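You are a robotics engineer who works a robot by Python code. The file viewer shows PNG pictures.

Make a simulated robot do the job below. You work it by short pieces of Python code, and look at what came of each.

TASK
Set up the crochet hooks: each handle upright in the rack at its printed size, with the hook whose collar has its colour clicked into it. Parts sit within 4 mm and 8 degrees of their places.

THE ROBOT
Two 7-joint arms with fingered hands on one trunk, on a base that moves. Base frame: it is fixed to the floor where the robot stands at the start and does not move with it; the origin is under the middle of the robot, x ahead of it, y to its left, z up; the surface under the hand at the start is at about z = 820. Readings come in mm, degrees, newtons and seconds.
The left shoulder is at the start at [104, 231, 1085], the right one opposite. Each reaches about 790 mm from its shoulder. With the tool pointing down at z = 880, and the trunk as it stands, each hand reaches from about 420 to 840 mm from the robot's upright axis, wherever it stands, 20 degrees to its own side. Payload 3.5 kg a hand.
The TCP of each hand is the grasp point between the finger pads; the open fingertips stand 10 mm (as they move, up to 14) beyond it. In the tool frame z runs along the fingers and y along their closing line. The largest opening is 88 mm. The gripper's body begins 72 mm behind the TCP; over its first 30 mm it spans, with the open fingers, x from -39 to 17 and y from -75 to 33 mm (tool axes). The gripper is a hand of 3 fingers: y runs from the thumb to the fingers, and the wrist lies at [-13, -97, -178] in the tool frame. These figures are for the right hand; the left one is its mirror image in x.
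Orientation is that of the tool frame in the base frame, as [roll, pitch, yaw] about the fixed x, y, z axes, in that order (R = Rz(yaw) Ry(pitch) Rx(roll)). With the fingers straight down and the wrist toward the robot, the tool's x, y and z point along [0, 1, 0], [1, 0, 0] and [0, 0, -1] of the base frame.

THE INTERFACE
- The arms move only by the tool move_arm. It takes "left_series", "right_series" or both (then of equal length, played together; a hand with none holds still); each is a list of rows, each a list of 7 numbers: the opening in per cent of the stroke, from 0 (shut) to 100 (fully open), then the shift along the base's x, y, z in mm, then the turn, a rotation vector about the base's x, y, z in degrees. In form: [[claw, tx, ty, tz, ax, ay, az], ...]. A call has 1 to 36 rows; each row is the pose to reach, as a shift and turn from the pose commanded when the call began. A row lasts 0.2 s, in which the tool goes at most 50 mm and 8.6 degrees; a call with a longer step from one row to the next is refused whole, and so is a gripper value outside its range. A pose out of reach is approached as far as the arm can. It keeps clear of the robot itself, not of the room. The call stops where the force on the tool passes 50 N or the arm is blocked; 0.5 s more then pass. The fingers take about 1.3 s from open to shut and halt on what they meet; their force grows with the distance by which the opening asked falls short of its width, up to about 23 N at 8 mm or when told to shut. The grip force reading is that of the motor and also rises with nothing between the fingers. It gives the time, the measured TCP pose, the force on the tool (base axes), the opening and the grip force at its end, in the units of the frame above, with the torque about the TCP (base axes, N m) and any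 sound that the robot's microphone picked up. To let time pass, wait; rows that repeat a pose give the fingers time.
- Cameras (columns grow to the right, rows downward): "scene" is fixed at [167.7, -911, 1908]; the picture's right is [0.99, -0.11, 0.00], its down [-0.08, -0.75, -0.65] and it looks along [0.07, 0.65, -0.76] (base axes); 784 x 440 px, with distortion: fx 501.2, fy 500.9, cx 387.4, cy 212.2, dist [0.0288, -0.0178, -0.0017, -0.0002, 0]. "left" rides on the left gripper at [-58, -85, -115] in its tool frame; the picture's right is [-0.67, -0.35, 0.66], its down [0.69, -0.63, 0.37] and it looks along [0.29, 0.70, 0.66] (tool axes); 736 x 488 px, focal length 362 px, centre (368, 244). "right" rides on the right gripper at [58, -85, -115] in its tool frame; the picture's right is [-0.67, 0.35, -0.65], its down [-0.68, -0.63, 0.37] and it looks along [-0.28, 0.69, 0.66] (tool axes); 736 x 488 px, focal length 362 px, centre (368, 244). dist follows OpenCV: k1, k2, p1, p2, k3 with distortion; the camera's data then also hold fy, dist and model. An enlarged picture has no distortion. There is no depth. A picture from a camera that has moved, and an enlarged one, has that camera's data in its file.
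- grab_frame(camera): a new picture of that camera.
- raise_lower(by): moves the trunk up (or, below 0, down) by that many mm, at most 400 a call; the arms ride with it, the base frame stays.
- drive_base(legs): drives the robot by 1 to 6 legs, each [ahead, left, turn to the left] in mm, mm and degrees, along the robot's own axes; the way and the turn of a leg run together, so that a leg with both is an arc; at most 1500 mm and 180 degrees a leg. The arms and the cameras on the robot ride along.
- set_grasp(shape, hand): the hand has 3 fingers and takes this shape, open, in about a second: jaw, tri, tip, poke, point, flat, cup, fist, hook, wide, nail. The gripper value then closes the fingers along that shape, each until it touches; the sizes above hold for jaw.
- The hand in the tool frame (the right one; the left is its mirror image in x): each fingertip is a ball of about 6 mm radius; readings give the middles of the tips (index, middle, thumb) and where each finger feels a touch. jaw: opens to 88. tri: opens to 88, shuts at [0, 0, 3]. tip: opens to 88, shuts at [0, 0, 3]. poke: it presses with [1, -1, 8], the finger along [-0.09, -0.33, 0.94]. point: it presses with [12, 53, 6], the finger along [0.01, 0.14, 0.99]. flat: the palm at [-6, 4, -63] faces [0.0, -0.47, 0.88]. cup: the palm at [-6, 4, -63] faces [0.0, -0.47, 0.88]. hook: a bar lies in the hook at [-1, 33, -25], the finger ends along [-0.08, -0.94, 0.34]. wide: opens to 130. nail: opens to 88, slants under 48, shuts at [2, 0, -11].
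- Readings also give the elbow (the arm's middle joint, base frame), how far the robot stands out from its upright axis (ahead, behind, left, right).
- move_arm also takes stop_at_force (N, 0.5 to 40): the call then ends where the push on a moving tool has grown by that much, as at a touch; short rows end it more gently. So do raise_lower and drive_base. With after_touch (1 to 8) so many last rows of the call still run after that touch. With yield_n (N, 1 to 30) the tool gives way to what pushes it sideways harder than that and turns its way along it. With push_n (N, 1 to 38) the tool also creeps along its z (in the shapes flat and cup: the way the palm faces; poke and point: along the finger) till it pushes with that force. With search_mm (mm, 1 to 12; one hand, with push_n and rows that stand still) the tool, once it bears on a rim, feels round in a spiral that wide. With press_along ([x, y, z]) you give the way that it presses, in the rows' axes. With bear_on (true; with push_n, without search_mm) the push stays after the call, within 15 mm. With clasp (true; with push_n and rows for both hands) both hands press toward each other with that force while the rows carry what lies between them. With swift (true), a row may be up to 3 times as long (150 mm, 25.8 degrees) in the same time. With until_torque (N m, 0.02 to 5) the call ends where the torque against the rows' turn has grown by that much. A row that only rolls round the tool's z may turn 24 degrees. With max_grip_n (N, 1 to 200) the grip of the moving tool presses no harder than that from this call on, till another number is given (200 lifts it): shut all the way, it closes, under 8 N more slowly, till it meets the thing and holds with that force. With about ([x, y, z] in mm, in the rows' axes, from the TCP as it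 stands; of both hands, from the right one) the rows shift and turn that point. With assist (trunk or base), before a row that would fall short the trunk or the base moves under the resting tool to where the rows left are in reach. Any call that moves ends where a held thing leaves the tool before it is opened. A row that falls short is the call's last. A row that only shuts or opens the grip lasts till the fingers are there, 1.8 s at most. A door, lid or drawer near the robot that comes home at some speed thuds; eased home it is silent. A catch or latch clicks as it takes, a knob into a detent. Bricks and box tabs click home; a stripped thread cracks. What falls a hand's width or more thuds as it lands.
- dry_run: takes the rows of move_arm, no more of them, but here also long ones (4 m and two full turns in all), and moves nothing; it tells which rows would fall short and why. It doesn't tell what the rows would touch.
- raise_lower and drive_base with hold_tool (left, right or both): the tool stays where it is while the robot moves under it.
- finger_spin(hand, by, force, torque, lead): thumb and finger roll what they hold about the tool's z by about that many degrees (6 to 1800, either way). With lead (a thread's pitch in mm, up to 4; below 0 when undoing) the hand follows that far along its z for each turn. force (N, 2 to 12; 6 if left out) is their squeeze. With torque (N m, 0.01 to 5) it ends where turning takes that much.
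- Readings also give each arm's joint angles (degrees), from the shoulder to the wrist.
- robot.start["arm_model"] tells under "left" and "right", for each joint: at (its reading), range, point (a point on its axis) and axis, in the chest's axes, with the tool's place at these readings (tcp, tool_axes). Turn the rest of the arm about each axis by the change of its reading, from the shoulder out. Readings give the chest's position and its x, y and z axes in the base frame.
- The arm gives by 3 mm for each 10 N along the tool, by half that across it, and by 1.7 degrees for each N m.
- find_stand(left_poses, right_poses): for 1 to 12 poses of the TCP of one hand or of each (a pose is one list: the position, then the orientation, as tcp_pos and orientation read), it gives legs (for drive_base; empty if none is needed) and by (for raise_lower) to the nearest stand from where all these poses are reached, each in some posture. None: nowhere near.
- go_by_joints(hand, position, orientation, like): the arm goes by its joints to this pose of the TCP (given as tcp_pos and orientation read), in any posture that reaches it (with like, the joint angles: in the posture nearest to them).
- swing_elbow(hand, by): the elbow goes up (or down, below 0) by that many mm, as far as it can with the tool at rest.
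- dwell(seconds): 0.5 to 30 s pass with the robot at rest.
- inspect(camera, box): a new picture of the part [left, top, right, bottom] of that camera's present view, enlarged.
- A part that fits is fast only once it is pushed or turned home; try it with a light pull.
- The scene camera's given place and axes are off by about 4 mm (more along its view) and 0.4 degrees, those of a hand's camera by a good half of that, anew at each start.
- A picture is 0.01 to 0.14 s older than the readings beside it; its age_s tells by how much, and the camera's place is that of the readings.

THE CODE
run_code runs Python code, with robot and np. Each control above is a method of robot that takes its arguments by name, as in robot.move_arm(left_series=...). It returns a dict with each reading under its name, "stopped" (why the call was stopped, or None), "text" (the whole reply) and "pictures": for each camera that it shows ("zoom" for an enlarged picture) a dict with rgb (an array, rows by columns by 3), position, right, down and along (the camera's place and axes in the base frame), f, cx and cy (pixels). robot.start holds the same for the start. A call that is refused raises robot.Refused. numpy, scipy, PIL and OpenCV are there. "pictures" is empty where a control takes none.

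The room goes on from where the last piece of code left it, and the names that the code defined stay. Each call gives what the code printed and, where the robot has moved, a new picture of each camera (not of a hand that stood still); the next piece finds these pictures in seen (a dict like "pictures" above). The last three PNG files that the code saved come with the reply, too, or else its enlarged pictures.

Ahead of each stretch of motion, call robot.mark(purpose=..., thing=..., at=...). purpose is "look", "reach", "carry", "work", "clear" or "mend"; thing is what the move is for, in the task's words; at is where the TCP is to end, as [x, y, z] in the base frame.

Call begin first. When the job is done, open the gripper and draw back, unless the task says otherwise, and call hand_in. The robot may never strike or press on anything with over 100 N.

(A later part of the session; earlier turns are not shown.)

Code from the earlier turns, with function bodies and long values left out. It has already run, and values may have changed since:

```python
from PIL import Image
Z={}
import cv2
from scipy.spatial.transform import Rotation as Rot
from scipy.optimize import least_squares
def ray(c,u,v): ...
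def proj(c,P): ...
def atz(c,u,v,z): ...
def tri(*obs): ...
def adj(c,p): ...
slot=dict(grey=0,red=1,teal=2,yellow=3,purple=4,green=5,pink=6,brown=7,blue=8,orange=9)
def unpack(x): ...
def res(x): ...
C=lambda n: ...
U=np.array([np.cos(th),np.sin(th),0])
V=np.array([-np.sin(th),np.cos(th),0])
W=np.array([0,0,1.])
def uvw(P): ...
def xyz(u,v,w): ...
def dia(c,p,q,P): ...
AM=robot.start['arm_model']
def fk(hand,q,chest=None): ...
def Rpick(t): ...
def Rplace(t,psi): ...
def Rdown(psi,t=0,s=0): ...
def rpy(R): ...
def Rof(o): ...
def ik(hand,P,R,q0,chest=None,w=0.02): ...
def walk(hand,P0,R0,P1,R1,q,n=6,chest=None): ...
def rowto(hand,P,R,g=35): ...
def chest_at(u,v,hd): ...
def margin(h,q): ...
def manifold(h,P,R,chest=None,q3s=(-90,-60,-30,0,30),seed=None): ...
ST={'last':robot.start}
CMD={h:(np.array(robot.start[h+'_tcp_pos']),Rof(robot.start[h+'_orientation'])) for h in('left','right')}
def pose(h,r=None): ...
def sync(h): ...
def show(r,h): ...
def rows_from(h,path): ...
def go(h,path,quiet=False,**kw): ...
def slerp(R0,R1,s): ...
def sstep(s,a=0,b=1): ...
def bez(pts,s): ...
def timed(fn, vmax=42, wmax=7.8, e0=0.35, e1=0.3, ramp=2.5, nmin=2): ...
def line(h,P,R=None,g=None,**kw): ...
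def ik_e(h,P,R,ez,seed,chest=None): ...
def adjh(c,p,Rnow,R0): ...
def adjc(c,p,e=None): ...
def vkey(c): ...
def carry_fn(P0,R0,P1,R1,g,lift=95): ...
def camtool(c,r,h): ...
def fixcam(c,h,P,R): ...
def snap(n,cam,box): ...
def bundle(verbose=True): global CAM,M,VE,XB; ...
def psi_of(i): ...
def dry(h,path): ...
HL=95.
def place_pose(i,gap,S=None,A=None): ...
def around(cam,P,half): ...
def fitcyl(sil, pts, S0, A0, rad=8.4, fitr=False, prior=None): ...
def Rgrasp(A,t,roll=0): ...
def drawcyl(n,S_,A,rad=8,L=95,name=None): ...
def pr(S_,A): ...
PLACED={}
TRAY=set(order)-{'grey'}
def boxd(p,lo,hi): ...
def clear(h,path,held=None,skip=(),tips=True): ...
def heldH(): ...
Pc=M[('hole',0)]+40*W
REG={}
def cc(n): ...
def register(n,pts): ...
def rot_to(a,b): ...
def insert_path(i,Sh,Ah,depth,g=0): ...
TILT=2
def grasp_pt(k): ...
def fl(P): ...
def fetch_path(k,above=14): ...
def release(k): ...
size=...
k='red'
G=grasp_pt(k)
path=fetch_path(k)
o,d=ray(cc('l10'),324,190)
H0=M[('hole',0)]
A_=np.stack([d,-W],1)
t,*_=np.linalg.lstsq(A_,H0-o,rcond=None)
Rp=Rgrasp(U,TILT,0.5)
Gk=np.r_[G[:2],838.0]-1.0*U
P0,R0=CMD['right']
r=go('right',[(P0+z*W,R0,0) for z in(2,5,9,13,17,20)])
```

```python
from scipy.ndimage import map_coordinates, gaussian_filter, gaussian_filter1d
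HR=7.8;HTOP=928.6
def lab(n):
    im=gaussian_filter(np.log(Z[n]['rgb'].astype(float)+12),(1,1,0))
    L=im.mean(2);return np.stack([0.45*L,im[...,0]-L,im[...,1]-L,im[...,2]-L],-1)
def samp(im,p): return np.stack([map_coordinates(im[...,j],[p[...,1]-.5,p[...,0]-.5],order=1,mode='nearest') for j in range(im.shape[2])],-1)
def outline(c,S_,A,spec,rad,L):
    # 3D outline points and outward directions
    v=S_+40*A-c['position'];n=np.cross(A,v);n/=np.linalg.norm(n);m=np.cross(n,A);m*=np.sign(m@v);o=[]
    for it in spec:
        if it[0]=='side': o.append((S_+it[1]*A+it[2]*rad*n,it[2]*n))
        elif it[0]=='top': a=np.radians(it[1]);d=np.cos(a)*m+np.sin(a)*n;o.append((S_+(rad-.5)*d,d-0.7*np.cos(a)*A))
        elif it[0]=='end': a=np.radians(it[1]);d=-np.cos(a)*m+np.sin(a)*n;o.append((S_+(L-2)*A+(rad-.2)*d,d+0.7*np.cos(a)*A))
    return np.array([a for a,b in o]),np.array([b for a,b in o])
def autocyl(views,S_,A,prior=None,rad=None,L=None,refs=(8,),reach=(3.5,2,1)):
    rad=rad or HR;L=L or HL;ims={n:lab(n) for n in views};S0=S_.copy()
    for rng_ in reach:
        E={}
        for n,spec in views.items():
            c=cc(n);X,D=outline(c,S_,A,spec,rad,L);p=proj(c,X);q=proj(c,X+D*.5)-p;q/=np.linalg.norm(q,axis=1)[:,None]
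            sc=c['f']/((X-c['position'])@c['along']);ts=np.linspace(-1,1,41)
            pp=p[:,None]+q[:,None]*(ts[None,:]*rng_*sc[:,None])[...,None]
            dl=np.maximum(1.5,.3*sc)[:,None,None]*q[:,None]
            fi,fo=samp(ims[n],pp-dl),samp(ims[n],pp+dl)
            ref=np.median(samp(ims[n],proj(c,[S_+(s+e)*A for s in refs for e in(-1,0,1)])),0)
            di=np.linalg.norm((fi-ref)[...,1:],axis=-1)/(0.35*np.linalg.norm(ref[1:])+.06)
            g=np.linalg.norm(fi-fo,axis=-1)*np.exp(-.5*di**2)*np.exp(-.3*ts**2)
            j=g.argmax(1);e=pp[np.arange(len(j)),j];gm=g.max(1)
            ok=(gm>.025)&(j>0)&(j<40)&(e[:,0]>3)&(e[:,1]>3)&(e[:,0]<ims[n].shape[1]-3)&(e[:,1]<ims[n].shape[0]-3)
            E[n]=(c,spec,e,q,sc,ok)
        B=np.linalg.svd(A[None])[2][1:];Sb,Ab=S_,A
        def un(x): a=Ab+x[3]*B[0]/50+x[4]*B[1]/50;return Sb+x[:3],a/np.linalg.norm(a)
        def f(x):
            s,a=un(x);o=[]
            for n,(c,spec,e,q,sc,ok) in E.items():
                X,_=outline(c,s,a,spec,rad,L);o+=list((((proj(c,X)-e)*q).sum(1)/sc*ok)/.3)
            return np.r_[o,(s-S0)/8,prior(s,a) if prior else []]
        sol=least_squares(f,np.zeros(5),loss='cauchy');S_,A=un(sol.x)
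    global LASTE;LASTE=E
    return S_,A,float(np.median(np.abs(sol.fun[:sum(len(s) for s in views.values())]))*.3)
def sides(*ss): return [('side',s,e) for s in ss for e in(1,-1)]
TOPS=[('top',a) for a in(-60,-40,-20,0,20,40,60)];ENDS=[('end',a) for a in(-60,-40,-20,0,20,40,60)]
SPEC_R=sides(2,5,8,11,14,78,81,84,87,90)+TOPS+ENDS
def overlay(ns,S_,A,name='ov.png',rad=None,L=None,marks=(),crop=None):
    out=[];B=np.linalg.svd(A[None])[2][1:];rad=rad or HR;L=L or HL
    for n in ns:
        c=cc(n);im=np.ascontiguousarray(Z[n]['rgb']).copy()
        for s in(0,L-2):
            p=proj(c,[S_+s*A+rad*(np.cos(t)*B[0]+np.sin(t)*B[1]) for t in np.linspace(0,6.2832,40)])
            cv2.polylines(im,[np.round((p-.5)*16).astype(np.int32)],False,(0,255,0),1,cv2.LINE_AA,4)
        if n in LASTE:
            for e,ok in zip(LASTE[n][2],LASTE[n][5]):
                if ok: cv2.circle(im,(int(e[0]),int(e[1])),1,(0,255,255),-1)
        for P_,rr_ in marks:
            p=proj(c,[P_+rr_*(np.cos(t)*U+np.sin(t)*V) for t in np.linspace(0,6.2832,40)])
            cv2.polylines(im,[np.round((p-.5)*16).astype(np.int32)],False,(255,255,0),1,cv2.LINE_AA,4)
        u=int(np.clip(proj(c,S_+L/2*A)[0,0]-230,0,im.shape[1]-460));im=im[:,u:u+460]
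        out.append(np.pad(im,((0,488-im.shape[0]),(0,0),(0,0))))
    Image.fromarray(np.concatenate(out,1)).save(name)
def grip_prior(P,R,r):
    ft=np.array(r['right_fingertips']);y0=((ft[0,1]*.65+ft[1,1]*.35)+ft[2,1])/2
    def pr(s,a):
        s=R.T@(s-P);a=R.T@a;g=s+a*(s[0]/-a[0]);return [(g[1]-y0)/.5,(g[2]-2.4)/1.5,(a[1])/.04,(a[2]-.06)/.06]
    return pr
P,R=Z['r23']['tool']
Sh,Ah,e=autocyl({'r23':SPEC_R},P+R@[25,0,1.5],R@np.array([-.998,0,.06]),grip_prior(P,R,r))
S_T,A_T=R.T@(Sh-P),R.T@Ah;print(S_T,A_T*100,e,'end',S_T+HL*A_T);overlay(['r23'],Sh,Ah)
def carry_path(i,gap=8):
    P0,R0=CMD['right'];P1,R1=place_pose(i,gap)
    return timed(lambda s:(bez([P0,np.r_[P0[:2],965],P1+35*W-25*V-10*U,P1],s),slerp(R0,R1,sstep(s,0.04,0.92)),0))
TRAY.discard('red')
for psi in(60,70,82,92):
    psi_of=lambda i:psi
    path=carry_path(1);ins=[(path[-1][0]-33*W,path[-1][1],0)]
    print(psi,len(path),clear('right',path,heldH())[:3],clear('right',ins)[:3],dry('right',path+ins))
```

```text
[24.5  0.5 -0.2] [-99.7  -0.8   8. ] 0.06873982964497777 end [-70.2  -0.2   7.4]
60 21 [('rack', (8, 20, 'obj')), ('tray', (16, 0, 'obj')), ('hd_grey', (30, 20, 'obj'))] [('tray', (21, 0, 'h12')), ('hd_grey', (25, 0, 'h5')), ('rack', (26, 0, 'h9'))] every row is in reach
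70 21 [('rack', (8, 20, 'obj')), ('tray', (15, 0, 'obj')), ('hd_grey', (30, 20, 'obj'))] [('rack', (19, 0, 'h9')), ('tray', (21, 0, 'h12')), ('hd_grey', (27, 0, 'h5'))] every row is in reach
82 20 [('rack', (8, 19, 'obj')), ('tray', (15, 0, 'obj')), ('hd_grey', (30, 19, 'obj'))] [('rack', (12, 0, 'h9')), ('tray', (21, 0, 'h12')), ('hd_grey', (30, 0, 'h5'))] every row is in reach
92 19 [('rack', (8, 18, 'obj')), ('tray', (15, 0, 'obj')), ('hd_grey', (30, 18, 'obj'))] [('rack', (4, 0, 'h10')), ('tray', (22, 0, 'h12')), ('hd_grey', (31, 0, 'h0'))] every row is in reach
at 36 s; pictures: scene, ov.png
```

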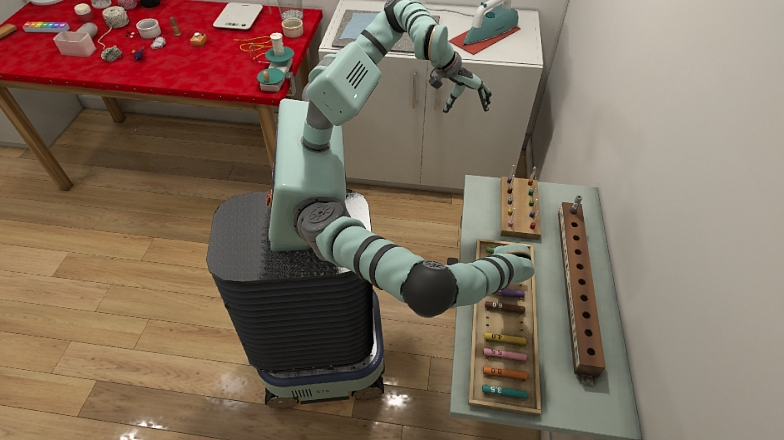

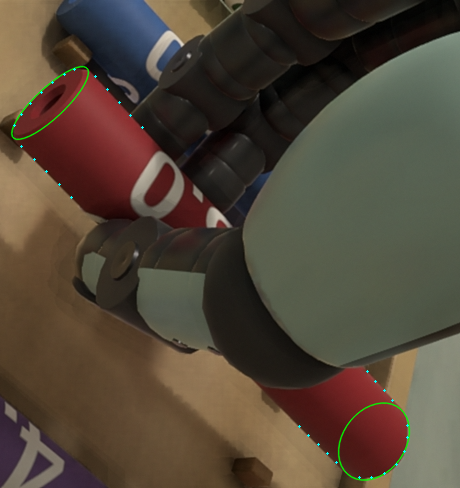

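```python
def simq(h,path,q=None,chest=None,sub=2):
    r=ST['last'];q=np.array(r[h+'_joint angles'] if q is None else q,float);ch=chest or (np.array(r['chest position']),np.array(r['chest axes']));out=[]
    for P,R,g in path:
        for it in range(6):
            p,T,pts=fk(h,q,ch);e=np.r_[P-p,Rot.from_matrix(R@T.T).as_rotvec()*200];J=np.zeros((6,7))
            for j in range(7):
                dq=q.copy();dq[j]+=.1;p2,T2,_=fk(h,dq,ch);J[:,j]=np.r_[p2-p,Rot.from_matrix(T2@T.T).as_rotvec()*200]/.1
            q=q+J.T@np.linalg.solve(J@J.T+.01*np.eye(6),e*(.5 if it<3 else 1))
        out.append(np.r_[q,fk(h,q,ch)[2][3][2]])
    return np.array(out)
with np.printoptions(precision=0):
  for psi in(60,75):
    psi_of=lambda i:psi
    path=carry_path(1);print(psi);print(simq('right',path)[::3])
```

```text
60
[[ 125.   81. -127.  107.  -43.   40.  103. 1187.]
 [ 122.   83. -120.  101.  -30.   41.  106. 1180.]
 [ 112.   84. -110.   99.  -11.   32.  109. 1158.]
 [  96.   83.  -94.  100.   13.   17.  108. 1121.]
 [  67.   74.  -57.  101.   31.   -4.  107. 1034.]
 [  52.   53.  -30.  100.   24.  -29.  120.  923.]
 [  51.   28.  -18.   94.    9.  -44.  134.  856.]]
75
[[ 125.   81. -127.  107.  -43.   40.  103. 1186.]
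 [ 122.   82. -120.   99.  -30.   44.  105. 1181.]
 [ 113.   81. -112.   94.  -12.   39.  108. 1159.]
 [ 102.   79. -101.   92.    8.   29.  111. 1131.]
 [  86.   75.  -81.   93.   32.   14.  109. 1081.]
 [  61.   59.  -44.   92.   41.  -11.  110.  969.]
 [  57.   36.  -26.   83.   29.  -26.  120.  893.]]
at 36 s; pictures: none, as the robot has not moved
```

```python
def simq(h,path,q=None,chest=None,wts=None,k0=0.0,qp=None):
    r=ST['last'];q=np.array(r[h+'_joint angles'] if q is None else q,float);ch=chest or (np.array(r['chest position']),np.array(r['chest axes']));out=[]
    Wi=np.diag(wts if wts is not None else np.ones(7));rg=np.array(AM[h]['range']);qp=rg.mean(1) if qp is None else qp
    for P,R,g in path:
        for it in range(6):
            p,T,pts=fk(h,q,ch);e=np.r_[P-p,Rot.from_matrix(R@T.T).as_rotvec()*200];J=np.zeros((6,7))
            for j in range(7):
                dq=q.copy();dq[j]+=.1;p2,T2,_=fk(h,dq,ch);J[:,j]=np.r_[p2-p,Rot.from_matrix(T2@T.T).as_rotvec()*200]/.1
            Jp=Wi@J.T@np.linalg.inv(J@Wi@J.T+.01*np.eye(6))
            q=q+Jp@(e*(.5 if it<3 else 1))+(k0*(np.eye(7)-Jp@J)@(qp-q) if it<3 else 0)
        out.append(np.r_[q,uvw(fk(h,q,ch)[2][3])])
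    return np.array(out)
keep=CMD['right']
qa=[63.3,30.5,-33.8,65.4,57.9,-11.4,76.9];Ra=fk('right',qa)[1];CMD['right']=(xyz(753,129.5,904.3),Ra)
pf=fetch_path('red');CMD['right']=keep
with np.printoptions(precision=0):
    print(simq('right',pf,qa)[::3],'real end [123 81 -129 107 -36 35 97] 379 -373 1182')
    for psi in(70,80,88):
        psi_of=lambda i:psi
        path=carry_path(1);o=simq('right',path+[(path[-1][0]-33*W,path[-1][1],0)]);print(psi,o[-2],o[-1])
```

```text
[[  63.   33.  -34.   68.   59.  -12.   77.  417. -236.  904.]
 [  85.   58.  -82.   77.   69.   14.   81.  445. -306. 1038.]
 [ 103.   63. -109.   77.   40.   30.   96.  442. -308. 1112.]
 [ 114.   65. -122.   79.   19.   41.   96.  432. -310. 1155.]
 [ 125.   68. -131.   85.    1.   45.   91.  415. -315. 1192.]
 [ 136.   71. -142.   98.  -14.   42.   87.  392. -327. 1226.]
 [ 133.   73. -144.  106.  -18.   33.   84.  390. -342. 1213.]] real end [123 81 -129 107 -36 35 97] 379 -373 1182
70 [  55.   30.  -21.   83.   18.  -31.  125.  396. -242.  874.] [  53.   28.  -21.   80.   14.  -25.  124.  385. -238.  861.]
80 [  61.   40.  -34.   77.   38.  -16.  113.  418. -274.  918.] [  59.   38.  -35.   74.   36.  -11.  111.  411. -270.  905.]
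88 [  76.   51.  -63.   71.   53.    5.  110.  442. -290.  992.] [  74.   49.  -63.   68.   51.    9.  108.  440. -282.  976.]
at 36 s; pictures: none, as the robot has not moved
```

```python
PSI={1:82}
psi_of=lambda i:PSI.get(i,75)
def findhole(n,i,half='near'):
    # fit the dark opening's rim on the side toward the camera
    REG.pop(n,None);c=cc(n);im=gaussian_filter(Z[n]['rgb'].astype(float),(1,1,0))[...,:1];im=np.log(im+10);H=M[('hole',i)]
    v=c['position']-H;a0=np.arctan2(v@V,v@U);an=a0+np.radians(np.arange(-70,71,10) if half=='near' else np.arange(0,360,12))
    D=np.cos(an)[:,None]*U+np.sin(an)[:,None]*V;best=None
    for du in np.arange(-3.5,3.51,.25):
        for dv in np.arange(-3.5,3.51,.25):
            Cc=H+du*U+dv*V
            sc=np.minimum(samp(im,proj(c,Cc+D*9.3))-samp(im,proj(c,Cc+D*8.1)),.5).mean()
            if best is None or sc>best[0]: best=(sc,du,dv)
    return best
def measure(k,r,use_left=True):
    i=slot[k];H=M[('hole',i)];Pm,R=pose('right');P=.5*(Pm+CMD['right'][0]);tag=k
    c=robot.inspect(camera='right',box=[250,235,500,470])['pictures']['zoom'];Z['r'+tag]=fixcam(c,'right',P,R);REG.pop('r'+tag,None)
    Sh,Ah,e=autocyl({'r'+tag:SPEC_R},P+R@S_T,R@A_T,grip_prior(P,R,r))
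    print('in hand',R.T@(Sh-P),R.T@Ah*100,round(e,2),'| top',uvw(Sh-H),'foot',uvw(Sh+HL*Ah-H),'hole seen at',findhole('r'+tag,i))
    return Sh,Ah
k='red';path=carry_path(1)
r=go('right',path);print(r['right_fingertips'],r.get('right_touch'))
Sh,Ah=measure(k,r)
snap('l11','left',around('left',M[('hole',1)]+40*W,62));print(findhole('l11',1))
overlay(['rred','l11'],Sh,Ah,marks=[(M[('hole',1)],9.2)])
```

```text
t 40.8 stop None | uvw [752.9  80.4 946.5] F [0.4, 0.1, -0.6] T [-0.01, 0.01, -0.01] w 12.9 gf 10.0 q [63.5, 43.2, -38.7, 77.0, 40.8, -13.1, 113.3] elb [ 419. -285.  933.]
    ["right joints allow a turn about the tool's z of: [100.0, -70.0]"]
[[4.8, 12.1, 2.4], [-9.5, 11.7, 3.1], [-0.4, -10.9, 2.3]] [[4.6, 8.6, 2.0], [-8.9, 8.1, 2.8], [0.4, -6.2, 2.5]]
in hand [25.2  0.9 -0.1] [-99.5  -0.8   9.9] 0.05 | top [  1.    0.3 102.9] foot [0.9 1.8 7.9] hole seen at (np.float64(0.4901431331506067), np.float64(-0.5), np.float64(-1.25))
(np.float64(0.5), np.float64(1.25), np.float64(-0.5))
at 41 s; pictures: scene, right, ov.png
```

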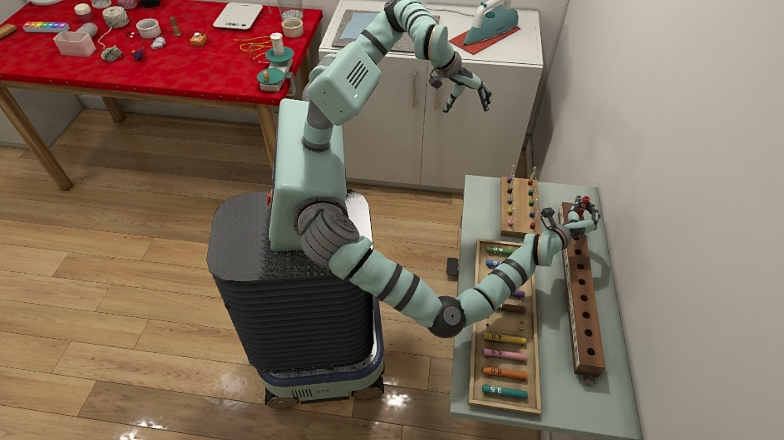

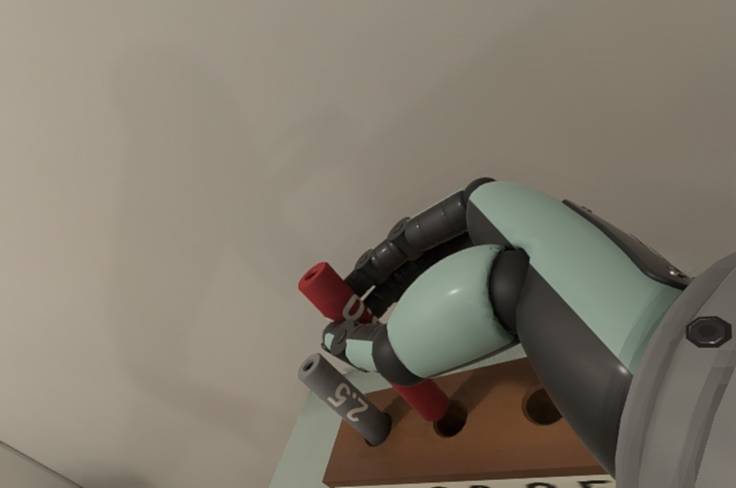

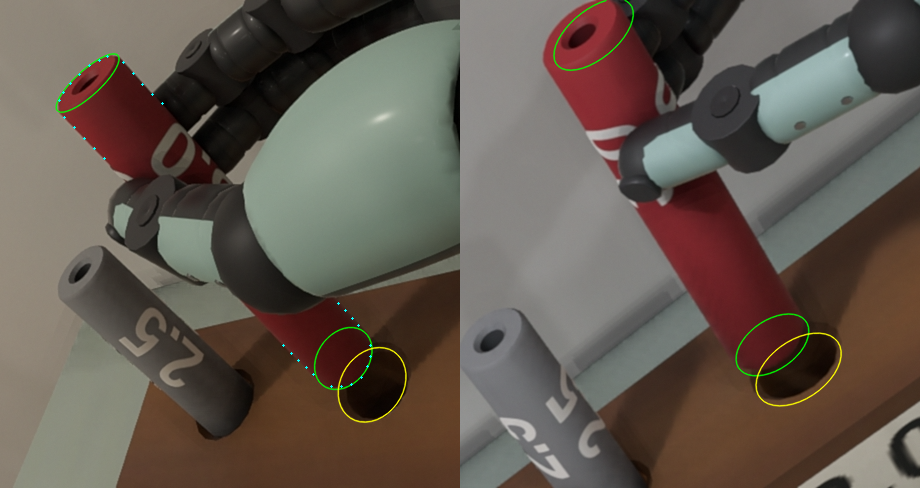

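```python
def insert(k,Sh,Ah,off,depth=27):
    path=insert_path(slot[k],Sh-off[0]*U-off[1]*V,Ah,depth);print(clear('right',path)[:3])
    r=go('right',path,stop_at_force=5);return r
r=insert('red',Sh,Ah,(-0.3,-1.0))
if not r['stopped']:
    P,R=pose('right');c=snap('rx','right',[250,235,500,470])
    S2,A2,e=autocyl({'rx':sides(2,5,8,11,14)+TOPS},P+R@S_T,R@A_T,lambda s,a:list(((R.T@a)-A_T)/.03)+list(grip_prior(P,R,r)(s,a)));print('in hand',R.T@(S2-P),'top',uvw(S2-M[('hole',1)]))
    if (S2-M[('hole',1)])[2]<72: release('red')
with np.printoptions(precision=0):
    path=fetch_path('teal');print(len(path),clear('right',path,tips=False)[:3]);o=simq('right',path);print(o[::4],o[-1])
```

```text
[('rack', (12, 7, 'h9')), ('tray', (22, 7, 'h12')), ('hd_grey', (32, 7, 'h5'))]
t 43.0 stop None | uvw [752.6  80.4 912.8] F [0.1, 0.2, 0.5] T [-0.02, 0.03, -0.01] w 12.9 gf 9.5 q [61.5, 41.5, -39.6, 74.2, 39.0, -9.2, 110.5] elb [ 418. -281.  919.]
    ["right joints allow a turn about the tool's z of: [100.0, -60.0]"]
in hand [25.1  0.7  0.6] top [ 1.1  1.5 68.3]
t 44.3 stop None | uvw [752.5  80.5 912.8] F [-1.0, -1.2, 0.4] T [0.0, 0.03, 0.03] w 29.8 gf 0.2 q [61.5, 41.5, -39.6, 74.2, 39.0, -9.2, 110.5] elb [ 418. -281.  919.]
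    ["right joints allow a turn about the tool's z of: [100.0, -60.0]"]
21 [('rack', (16, 0, 'h9')), ('tray', (17, 20, 'h6')), ('hd_red', (23, 0, 'h6'))]
[[  61.   44.  -40.   75.   40.   -8.  111.  416. -290.  923.]
 [  79.   70.  -78.   81.   33.   21.  114.  415. -366. 1047.]
 [  92.   80.  -95.   77.    1.   48.  111.  397. -388. 1103.]
 [  98.   88. -100.   75.  -25.   70.   94.  368. -413. 1130.]
 [ 101.  101. -103.   80.  -49.   83.   69.  315. -449. 1145.]
 [  94.  105. -109.   79.  -49.   82.   50.  290. -464. 1139.]] [  94.  105. -109.   79.  -49.   82.   50.  290. -464. 1139.]
at 44 s; pictures: scene, right, 114_zoom.png
```

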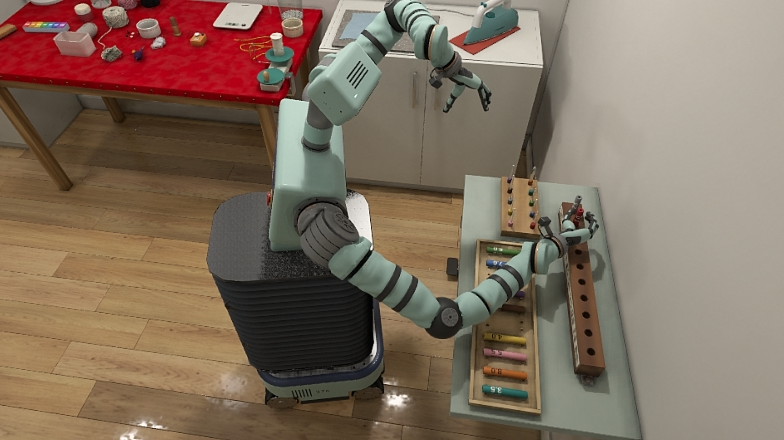

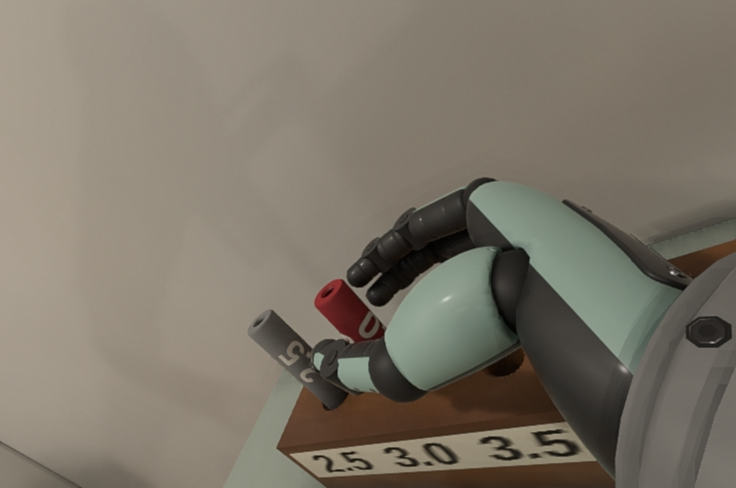

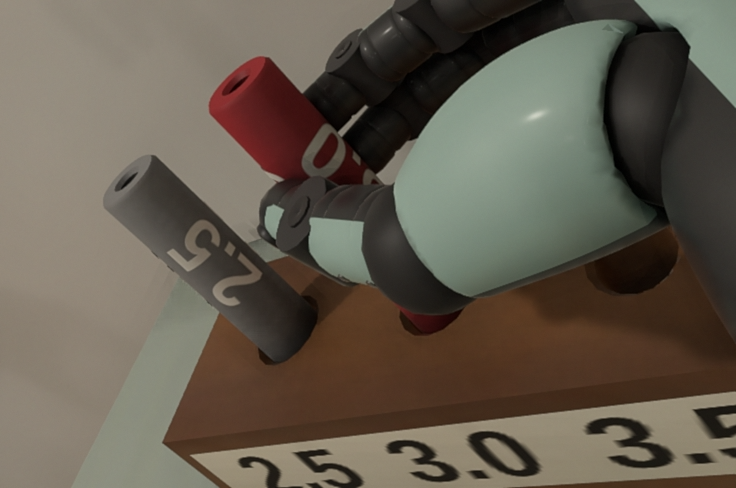

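```python
ZG=837.8
def grasp_pt(k): p=M[('sock',k)]+23*U;p[2]=ZG;return p
S_N,A_N=np.array([24.8,.7,-.1]),np.array([-.996,-.008,.09])
def armclear(o,h='right',ch=None):
    r=ST['last'];ch=ch or (np.array(r['chest position']),np.array(r['chest axes']));w=1e9
    for row in o:
        pts=fk(h,row[:7],ch)[2]
        for s in np.linspace(0,.85,8):
            p=uvw(pts[3]+(pts[5]-pts[3])*s);rr=52-10*s
            w=min(w,boxd(p,(457,-445,780),(853,285,820))-rr,boxd(p,(496,-417,800),(650,22,844))-rr)
    return round(w)
def full_fetch(k):
    G=grasp_pt(k);p=fetch_path(k,above=7);return p+[(G+2*W,Rp,34),(G,Rp,34)]
def plan(k,psis):
    global S_T,A_T
    S_T,A_T=S_N.copy(),A_N.copy();keep=CMD['right'];i=slot[k]
    pf=full_fetch(k);of=simq('right',pf)
    with np.printoptions(precision=0):
      print(k,len(pf),'pick',of[-1],'margin',round(min(margin('right',q[:7]) for q in of)),'arm',armclear(of),clear('right',pf[:-2],tips=False)[:2])
      for psi in psis:
        PSI[i]=psi;CMD['right']=pf[-1][:2];pc=carry_path(i);pc=pc+[(pc[-1][0]-35*W,pc[-1][1],0)];CMD['right']=keep
        oc=simq('right',pc,of[-1][:7])
        print(psi,len(pc),oc[-1],'margin',round(min(margin('right',q[:7]) for q in oc)),'arm',armclear(oc),clear('right',pc[3:-1],heldH())[:2],clear('right',pc[-1:])[:1],dry('right',pf[1::2]+pf[-1:]+pc[1::2]+pc[-1:]))
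plan('teal',(70,80,86))
```

```text
teal 23 pick [  92.  104. -109.   79.  -47.   79.   48.  294. -463. 1136.] margin 38 arm 30 [('tray', (10, 20, 'h6')), ('rack', (16, 0, 'h9'))]
70 22 [  82.   59.  -85.   85.  135.   37.   26.  441. -313. 1027.] margin 22 arm 44 [('rack', (8, 17, 'obj')), ('hd_red', (30, 17, 'obj'))] [('rack', (17, 0, 'h9'))] every row is in reach
80 21 [  55.   44.  -32.   77.   57.  -10.   91.  400. -303.  906.] margin 39 arm 18 [('rack', (8, 16, 'obj')), ('hd_red', (30, 16, 'obj'))] [('rack', (12, 0, 'h9'))] every row is in reach
86 21 [  72.   56.  -66.   73.   63.   12.   98.  431. -317.  989.] margin 39 arm 39 [('rack', (8, 16, 'obj')), ('hd_red', (30, 16, 'obj'))] [('rack', (9, 0, 'h10'))] every row is in reach
at 44 s; pictures: scene
```

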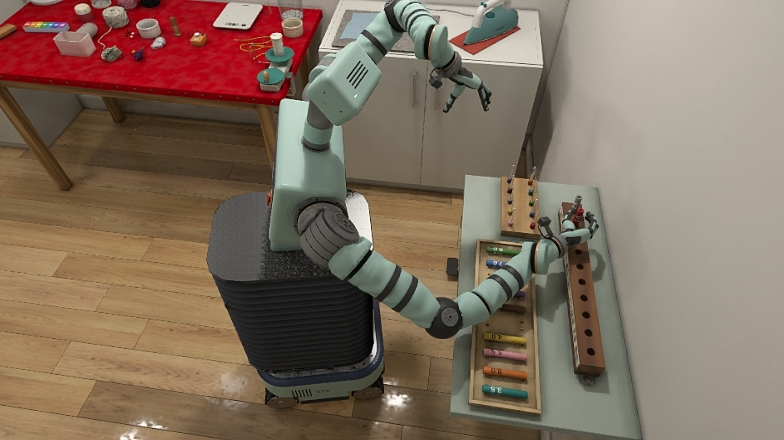

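```python
def fetch(k,g=34,dv=0):
    G=grasp_pt(k);pf=full_fetch(k);n=len(pf)
    pf=[(P+dv*V*sstep(j/n,.3,.8),R,34 if j<5 else g) for j,(P,R,_) in enumerate(pf)]
    robot.mark(purpose='reach',thing=f'{k} {size[k]} handle',at=fl(G))
    if g<34:
        r=go('right',pf[:-3]+[(pf[-1][0]+13*W,Rp,g)],quiet=True);r=go('right',[(pf[-1][0]+z*W,Rp,g) for z in(8,3.5,0)],stop_at_force=4)
    else: r=go('right',pf)
    print(r['right_fingertips'],r.get('right_touch'));return r
def grip(k):
    global S_T,A_T
    P0,R0=CMD['right'];r=go('right',[(P0,R0,0)]*4,max_grip_n=10);print(r['right_fingertips'],r.get('right_touch'))
    P,R=pose('right');n='rg'+k;snap(n,'right',[250,235,500,470])
    Sh,Ah,e=autocyl({n:SPEC_R},P+R@[24.5,.5,1],R@np.array([-.999,0,.04]),grip_prior(P,R,r))
    s,a=R.T@(Sh-P),R.T@Ah;gz=(s+a*(s[0]/-a[0]))[2];print('in hand',s,a*100,round(e,2),'depth',round(gz,1))
    a2=a+np.array([0,0,.045]);a2/=np.linalg.norm(a2);S_T=s+25*a-25*a2;A_T=a2
    TRAY.discard(k);overlay([n],Sh,Ah)
    return r['right_grasp_force']>8 and all(t is not None for t in r['right_touch']) and gz<3.8
r=fetch('teal',26,1.0)
if not r['stopped'] or pose('right')[0][2]<839.3: print(grip('teal'))
```

```text
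t 49.9 stop None | uvw [ 548.1 -390.8  837.5] F [0.9, 0.2, 2.5] T [-0.01, -0.01, 0.01] w 22.9 gf 0.1 q [90.0, 105.0, -106.2, 79.9, -47.2, 79.4, 49.3] elb [ 286. -463. 1137.]
    ["right joints allow a turn about the tool's z of: [60.0, -280.0]"]
[[5.3, 17.4, 2.7], [-7.9, 17.6, 2.5], [0.0, -18.4, 2.7]] [None, None, [2.6, -20.8, 10.6]]
t 51.4 stop None | uvw [ 548.  -390.7  837.2] F [-0.5, 0.7, 0.3] T [0.04, -0.04, 0.05] w 13.3 gf 9.9 q [90.0, 105.0, -106.2, 80.0, -47.1, 79.3, 49.3] elb [ 286. -463. 1137.]
    ["right joints allow a turn about the tool's z of: [60.0, -280.0]"]
[[5.4, 12.1, 2.7], [-10.0, 11.9, 2.8], [0.0, -12.1, 2.5]] [[4.6, 8.2, 3.1], [-9.7, 7.1, 3.8], [0.2, -8.1, 2.9]]
in hand [25.1  0.2  0.6] [-99.8   0.6   5.8] 0.12 depth 2.1
True
at 51 s; pictures: scene, right, ov.png
```

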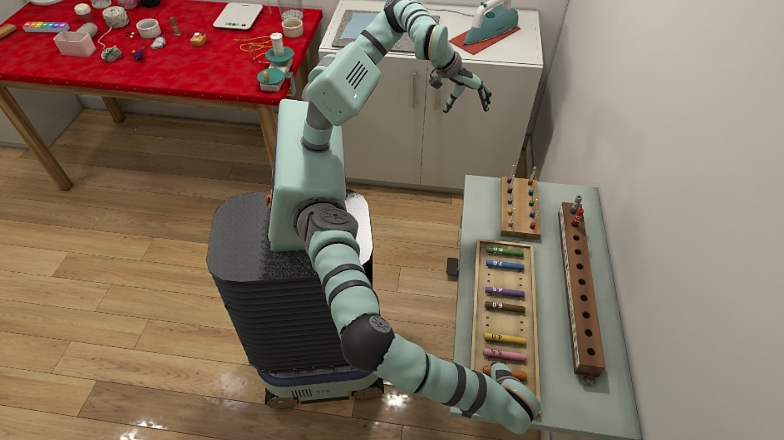

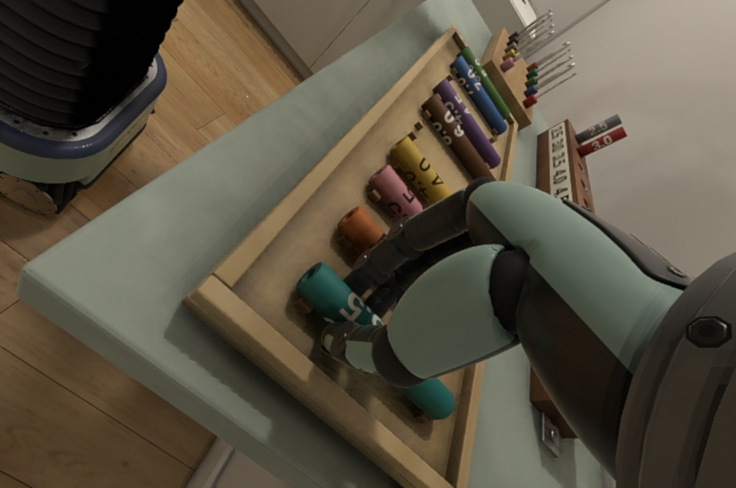

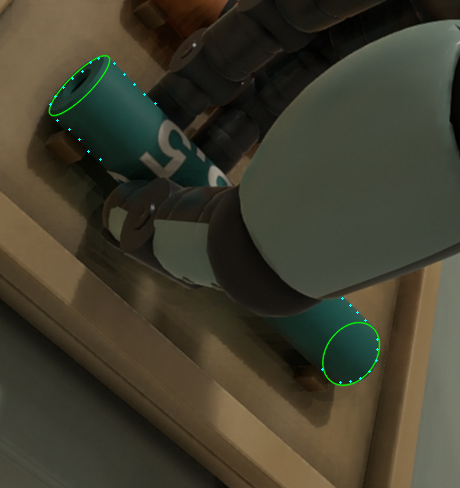

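```python
def carry(k,psis=(74,78,82,85)):
    i=slot[k];best=None
    for psi in psis:
        PSI[i]=psi;pc=carry_path(i);pi=pc+[(pc[-1][0]-35*W,pc[-1][1],0)];oc=simq('right',pi)
        mg=min(margin('right',q[:7]) for q in oc);ac=armclear(oc);step=np.abs(np.diff(oc[:,:7],axis=0)).max();hc=clear('right',pi[-1:])[0][1][0]
        sc=min(mg,25)+min(ac,35)+2*min(hc,12)-.7*step
        if best is None or sc>best[0]: best=(sc,psi,pc,pi,mg,ac,step,hc,oc[-1])
    sc,psi,pc,pi,mg,ac,step,hc,qe=best;PSI[i]=psi;d=dry('right',pi);cl=clear('right',pc[3:],heldH())
    print('psi',psi,'margin',round(mg),'arm',ac,'step',round(step),'hand',hc,np.round(qe),d,cl[:2])
    assert d=='every row is in reach' and ac>10 and cl[0][1][0]>5
    robot.mark(purpose='carry',thing=f'{k} {size[k]} handle',at=fl(pi[-1][0]))
    r=go('right',pc);assert not r['stopped']
    print(r['right_fingertips'],r.get('right_touch'));return r
def measure(k,r):
    i=slot[k];H=M[('hole',i)];Pm,R=pose('right');P=.5*(Pm+CMD['right'][0]);n='r'+k
    c=robot.inspect(camera='right',box=[250,235,500,470])['pictures']['zoom'];Z[n]=fixcam(c,'right',P,R);REG.pop(n,None)
    Sh,Ah,e=autocyl({n:SPEC_R},P+R@S_T,R@A_T,grip_prior(P,R,r));fh=[float(a) for a in findhole(n,i)]
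    print('in hand',R.T@(Sh-P),R.T@Ah*100,round(e,2),'| top',uvw(Sh-H),'foot',uvw(Sh+HL*Ah-H),'hole seen at',np.round(fh,2))
    overlay([n],Sh,Ah,marks=[(H+fh[1]*U+fh[2]*V,9.2)])
    return Sh,Ah,fh[1:]
r=carry('teal');Sh,Ah,off=measure('teal',r)
```

```text
psi 85 margin 41 arm 39 step 14 hand 12 [  68.   54.  -58.   74.   56.    5.  103.  426. -319.  972.] every row is in reach [('rack', (8, 16, 'obj')), ('hd_red', (30, 16, 'obj'))]
t 56.6 stop None | uvw [752.   34.  947.5] F [-0.2, -0.3, -0.2] T [0.0, 0.02, -0.04] w 13.2 gf 10.1 q [69.7, 56.8, -55.3, 78.0, 67.7, -0.7, 95.4] elb [ 426. -327.  989.]
    ["right joints allow a turn about the tool's z of: [100.0, -70.0]"]
[[5.4, 12.1, 2.7], [-10.0, 11.9, 2.8], [0.0, -12.1, 2.5]] [[5.8, 8.7, 3.5], [-9.4, 8.9, 2.7], [0.2, -7.5, 2.2]]
in hand [25.5  0.7  0.3] [-99.5   0.9   9.5] 0.1 | top [  0.5   1.  103.4] foot [ 0.8 -0.5  8.4] hole seen at [ 0.5 -2.  -0.5]
at 57 s; pictures: scene, right, ov.png
```

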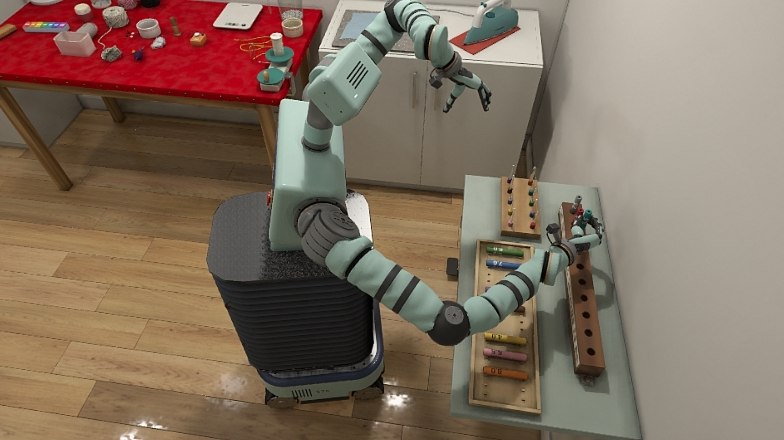

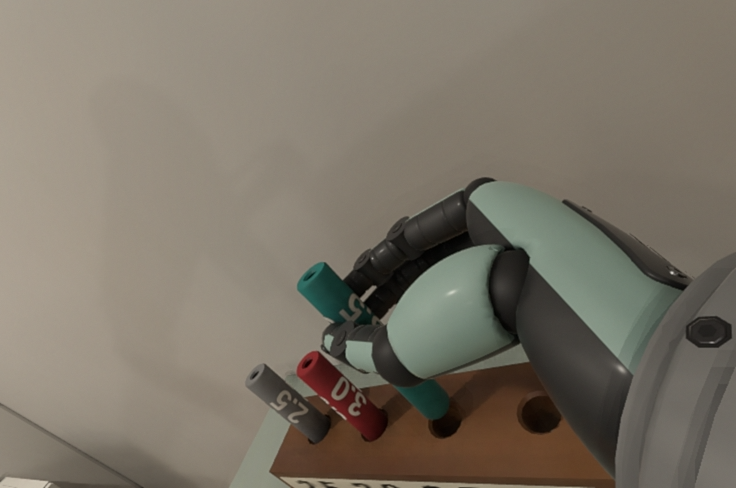

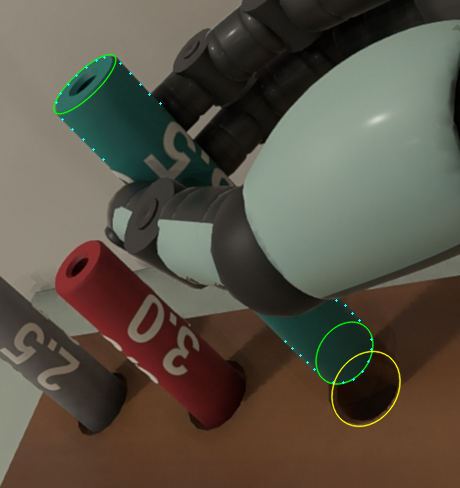

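```python
def finish(k,Sh,Ah,off):
    r=insert(k,Sh,Ah,0.7*np.array(off));assert not r['stopped'],'insert stopped'
    P,R=pose('right');REG.pop('rx',None);snap('rx','right',[250,235,500,470]);Pq,Rq=Z['r'+k]['tool'];s0,a0=Rq.T@(Sh-Pq),Rq.T@Ah
    S2,A2,e=autocyl({'rx':sides(2,5,8,11,14)+TOPS},P+R@s0,R@a0,lambda s,a:list(((R.T@a)-a0)/.03)+list(grip_prior(P,R,r)(s,a)))
    top=uvw(S2-M[('hole',slot[k])]);print('in hand',R.T@(S2-P),'top',top,'F',r['right_force'])
    assert top[2]<72.5 and np.linalg.norm(R.T@(S2-P)-s0)<3.5,'not in'
    release(k)
def nextone(k,g=34,dv=0):
    pf=full_fetch(k);of=simq('right',pf);d=dry('right',pf);mg=round(min(margin('right',q[:7]) for q in of));ac=armclear(of);cl=clear('right',pf[:-2],tips=False)
    print('fetch',k,np.round(of[-1]),'margin',mg,'arm',ac,'step',round(np.abs(np.diff(of[:,:7],axis=0)).max()),d,cl[:2])
    assert d=='every row is in reach' and ac>10
    r=fetch(k,g,dv);assert not r['stopped'] or pose('right')[0][2]<839.3
    assert np.linalg.norm(r['right_force'])<8
    assert grip(k),'poor grip'
    r=carry(k);return measure(k,r)
finish('teal',Sh,Ah,off)
Sh,Ah,off=nextone('yellow')
```

```text
[('rack', (10, 7, 'h9')), ('tray', (22, 7, 'h12')), ('hd_red', (32, 4, 'h5'))]
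t 58.6 stop None | uvw [751.4  32.5 913. ] F [-0.1, -1.0, -0.1] T [-0.01, -0.01, 0.02] w 13.3 gf 10.3 q [67.6, 55.0, -58.0, 75.6, 65.8, 5.5, 93.7] elb [ 422. -324.  973.]
    ["right joints allow a turn about the tool's z of: [100.0, -60.0]"]
in hand [24.9 -0.2  0.6] top [-0.8 -0.5 68.2] F [-0.1, -1.0, -0.1]
t 59.9 stop None | uvw [751.3  32.5 913.1] F [0.2, 0.3, -0.6] T [0.01, -0.01, 0.01] w 29.1 gf 0.1 q [67.7, 55.0, -58.0, 75.6, 65.8, 5.4, 93.7] elb [ 422. -324.  973.]
    ["right joints allow a turn about the tool's z of: [100.0, -60.0]"]
fetch yellow [ 107.  100. -118.   98.  -47.   59.   74.  315. -450. 1148.] margin 29 arm 42 step 12 every row is in reach [('tray', (10, 19, 'h6')), ('rack', (14, 0, 'h9'))]
t 65.2 stop None | uvw [ 549.8 -265.4  838. ] F [-0.3, 0.4, -0.8] T [-0.02, 0.01, -0.03] w 29.9 gf 0.0 q [106.8, 100.6, -117.6, 98.4, -47.0, 58.5, 73.7] elb [ 309. -449. 1151.]
    ["right joints allow a turn about the tool's z of: [30.0, -300.0]"]
[[5.6, 20.1, 3.1], [-10.4, 19.5, 3.1], [0.6, -21.1, 2.4]] None
t 67.2 stop None | uvw [ 549.7 -265.   838.3] F [-0.4, 1.3, -0.3] T [-0.02, -0.01, 0.05] w 10.8 gf 10.1 q [106.8, 100.6, -117.6, 98.4, -47.0, 58.5, 73.7] elb [ 309. -449. 1151.]
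    ["right joints allow a turn about the tool's z of: [30.0, -300.0]"]
[[3.7, 11.8, 2.8], [-10.2, 10.7, 4.3], [-0.1, -11.8, 1.5]] [[4.3, 8.0, 3.2], [-10.2, 7.4, 3.8], [0.3, -8.6, 2.7]]
in hand [25.8 -0.4 -0.4] [-99.8   1.    6.5] 0.1 depth 1.3
psi 85 margin 30 arm 48 step 12 hand 11 [  78.   63.  -81.   75.   69.   20.   97.  427. -340. 1028.] every row is in reach [('rack', (8, 16, 'obj')), ('hd_teal', (30, 16, 'obj'))]
t 71.7 stop None | uvw [753.3 -10.2 947. ] F [0.8, 0.8, -0.2] T [0.0, -0.01, -0.04] w 10.4 gf 9.8 q [81.7, 67.6, -79.3, 80.4, 75.2, 14.8, 94.9] elb [ 422. -354. 1047.]
    ["right joints allow a turn about the tool's z of: [20.0, -70.0]"]
[[3.7, 11.8, 2.8], [-10.2, 10.7, 4.3], [-0.1, -11.7, 2.0]] [[3.5, 7.5, 2.4], [-10.4, 7.5, 4.2], [-1.2, -8.0, 2.5]]
in hand [25.1  0.7 -0.5] [-99.3  -3.5  11.6] 0.05 | top [  1.6   1.4 102.4] foot [-2.7  2.3  7.5] hole seen at [ 0.5 -1.2 -0.2]
at 72 s; pictures: scene, right, ov.png
```

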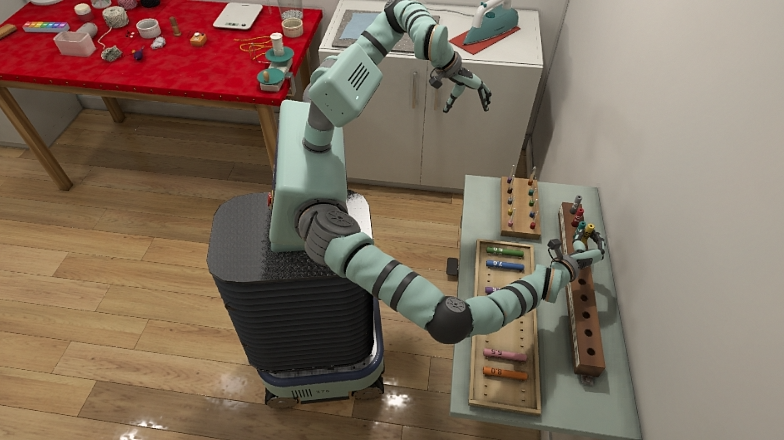

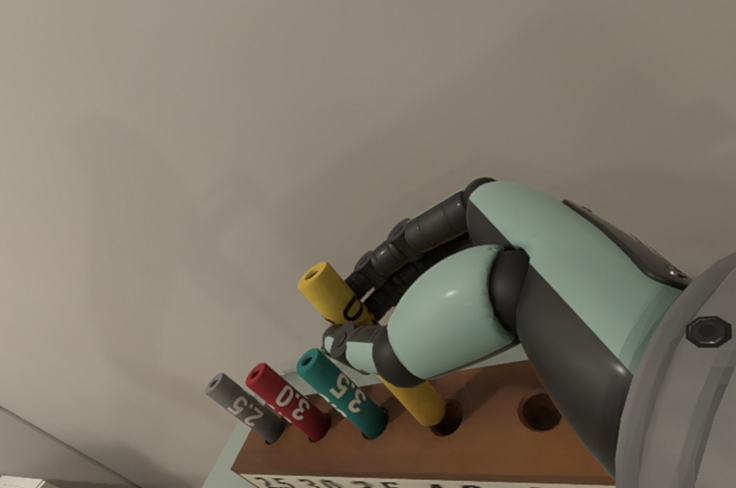

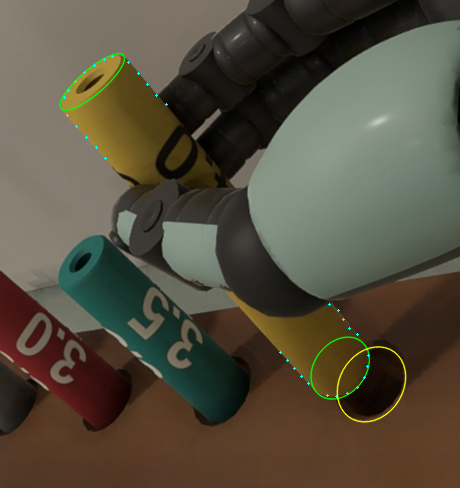

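```python
def show(r,h):
    P,R=pose(h,r)
    print('t',r['t'],('STOP '+r['stopped'][:70]) if r['stopped'] else '','uvw',np.round(uvw(P),1),'F',r[h+'_force'],'w',r[h+'_grip_width'],'gf',r[h+'_grasp_force'],'q',[round(a) for a in r[h+'_joint angles']])
    ex=[l for l in r['text'].split('\n') if not l.startswith(('left_','right_','t:','trunk','robot x','stands','chest','at ','right joints','left joints','stopped in'))]
    if ex: print('   ',ex)
finish('yellow',Sh,Ah,off)
Sh,Ah,off=nextone('purple')
```

```text
[('rack', (12, 7, 'h10')), ('tray', (22, 7, 'h12')), ('hd_teal', (32, 4, 'h5'))]
t 73.8  uvw [752.4 -12.4 912.5] F [0.5, -0.4, -0.3] w 11.3 gf 9.7 q [77, 65, -78, 78, 72, 20, 90]
in hand [25.8  0.4 -0.9] top [-0.5 -0.2 68.8] F [0.5, -0.4, -0.3]
t 75.2  uvw [752.4 -12.3 912.7] F [0.1, -1.1, -1.0] w 29.3 gf 0.0 q [77, 65, -78, 78, 72, 20, 90]
fetch purple [ 119.   86. -126.  107.  -43.   40.   95.  370. -397. 1165.] margin 20 arm 49 step 11 every row is in reach [('tray', (10, 19, 'h6')), ('rack', (16, 0, 'h9'))]
t 80.1  uvw [ 549.7 -137.4  839.6] F [-1.1, 1.0, 1.5] w 30.0 gf 0.0 q [119, 86, -126, 107, -43, 40, 96]
[[4.6, 21.1, 2.6], [-10.1, 21.0, 3.2], [-0.4, -21.7, 1.5]] [None, None, [3.2, -24.6, 10.0]]
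t 81.6  uvw [ 549.8 -137.8  839.3] F [0.1, 0.3, 0.6] w 12.9 gf 9.9 q [119, 86, -126, 107, -43, 40, 96]
[[5.6, 10.8, 2.7], [-9.1, 10.4, 3.1], [-0.6, -11.6, 1.8]] [[4.4, 7.0, 3.2], [-9.2, 6.8, 2.7], [-0.5, -8.2, 1.8]]
in hand [24.8 -0.6  0.2] [-99.8   0.5   6.4] 0.1 depth 1.8
psi 85 margin 21 arm 52 step 10 hand 12 [  83.   69.  -91.   75.   64.   28.  102.  420. -359. 1049.] every row is in reach [('rack', (8, 15, 'obj')), ('hd_yellow', (30, 15, 'obj'))]
t 85.9  uvw [754.7 -55.5 948.6] F [0.2, -1.0, -0.3] w 12.6 gf 10.5 q [85, 72, -88, 80, 64, 23, 106]
[[6.4, 12.0, 3.1], [-9.1, 10.4, 3.1], [0.5, -12.3, 1.8]] [[6.5, 7.4, 3.9], [-9.9, 6.6, 2.9], [-0.6, -8.3, 1.7]]
in hand [24.4 -1.1  0. ] [-99.7   2.9   7.6] 0.05 | top [  0.5   2.1 103. ] foot [ 2.7 -1.1  8.1] hole seen at [ 0.5 -1.  -1. ]
at 86 s; pictures: scene, right, ov.png
```

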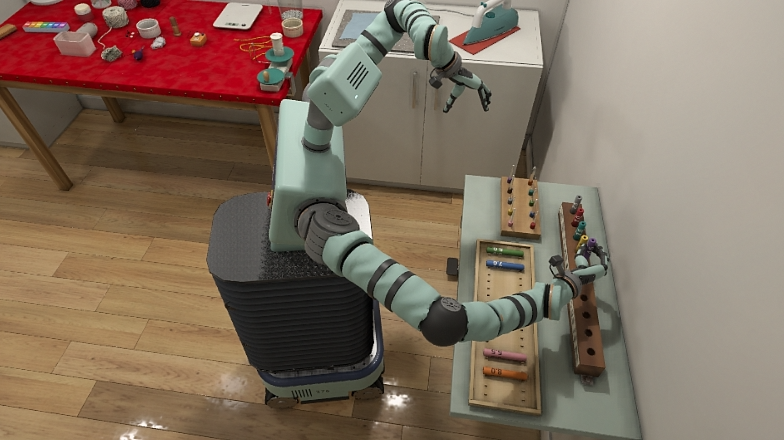

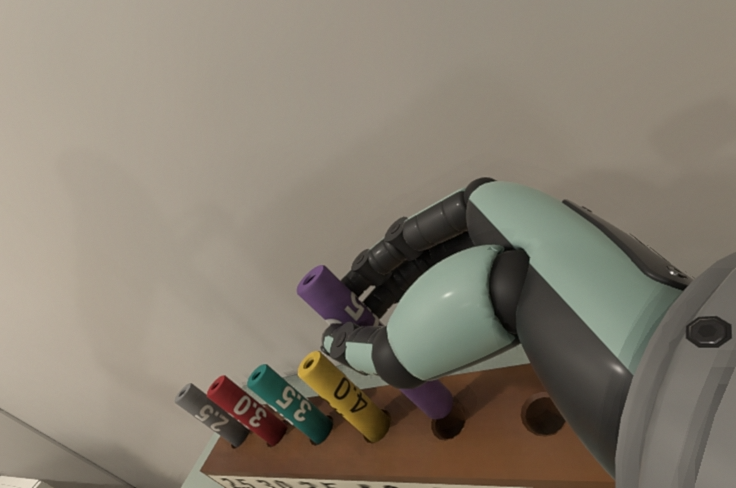

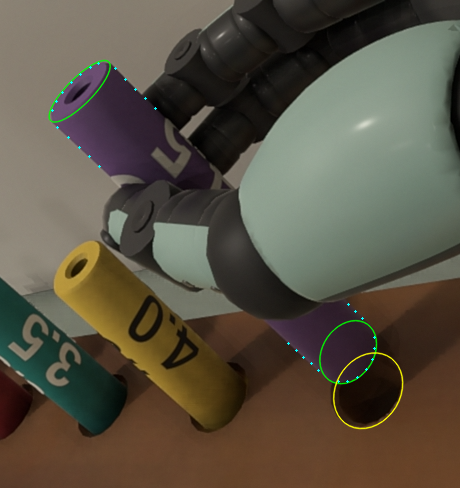

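```python
finish('purple',Sh,Ah,off)
Sh,Ah,off=nextone('green',25,-1.2)
```

```text
[('rack', (10, 7, 'h9')), ('tray', (22, 7, 'h12')), ('hd_yellow', (33, 7, 'h5'))]
t 88.0  uvw [751.7 -58.4 913. ] F [-0.2, 0.4, -0.6] w 11.0 gf 9.8 q [80, 70, -87, 77, 63, 28, 104]
in hand [25.  -1.9  0.2] top [-1.8 -0.1 68.5] F [-0.2, 0.4, -0.6]
t 89.3  uvw [751.4 -58.5 913. ] F [-0.3, -0.2, 0.3] w 28.5 gf 0.1 q [80, 70, -87, 77, 63, 27, 104]
fetch green [ 123.   65. -127.  104.  -35.   26.  110.  426. -303. 1184.] margin 19 arm 52 step 9 every row is in reach [('tray', (10, 19, 'h6')), ('rack', (14, 0, 'h9'))]
t 95.4  uvw [551.2 -11.9 838.3] F [0.3, -0.7, 0.6] w 22.0 gf 0.0 q [122, 65, -126, 104, -36, 26, 111]
[[4.9, 17.1, 2.7], [-9.5, 17.3, 3.6], [0.4, -17.8, 2.1]] [None, None, [2.8, -21.0, 11.2]]
t 97.1  uvw [551.2 -11.8 838.3] F [0.7, 1.3, 0.1] w 11.3 gf 10.4 q [122, 65, -126, 104, -36, 26, 111]
[[4.1, 10.4, 2.8], [-10.3, 11.3, 3.6], [-0.5, -12.4, 1.0]] [[4.0, 7.7, 2.6], [-10.1, 7.9, 3.6], [0.1, -8.6, 1.4]]
in hand [25.  -1.  -0.3] [-99.8   1.1   6.7] 0.08 depth 1.4
psi 85 margin 20 arm 53 step 7 hand 12 [  79.   72.  -90.   73.   52.   33.  112.  408. -376. 1053.] every row is in reach [('rack', (8, 15, 'obj')), ('hd_purple', (30, 15, 'obj'))]
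t 101.8  uvw [ 752.7 -102.1  947.4] F [-0.2, 0.1, -0.6] w 11.3 gf 9.6 q [86, 77, -92, 79, 54, 29, 114]
[[4.1, 10.4, 2.8], [-10.1, 11.4, 3.1], [-0.5, -12.4, 1.0]] [[5.2, 7.5, 2.7], [-9.7, 6.8, 3.9], [0.1, -8.5, 1.5]]
in hand [25.2 -0.  -0.5] [-99.6  -2.4   8.6] 0.06 | top [  0.7   1.5 103.1] foot [-2.4 -0.7  8.2] hole seen at [ 0.4 -1.2 -0.2]
at 102 s; pictures: scene, right, ov.png
```

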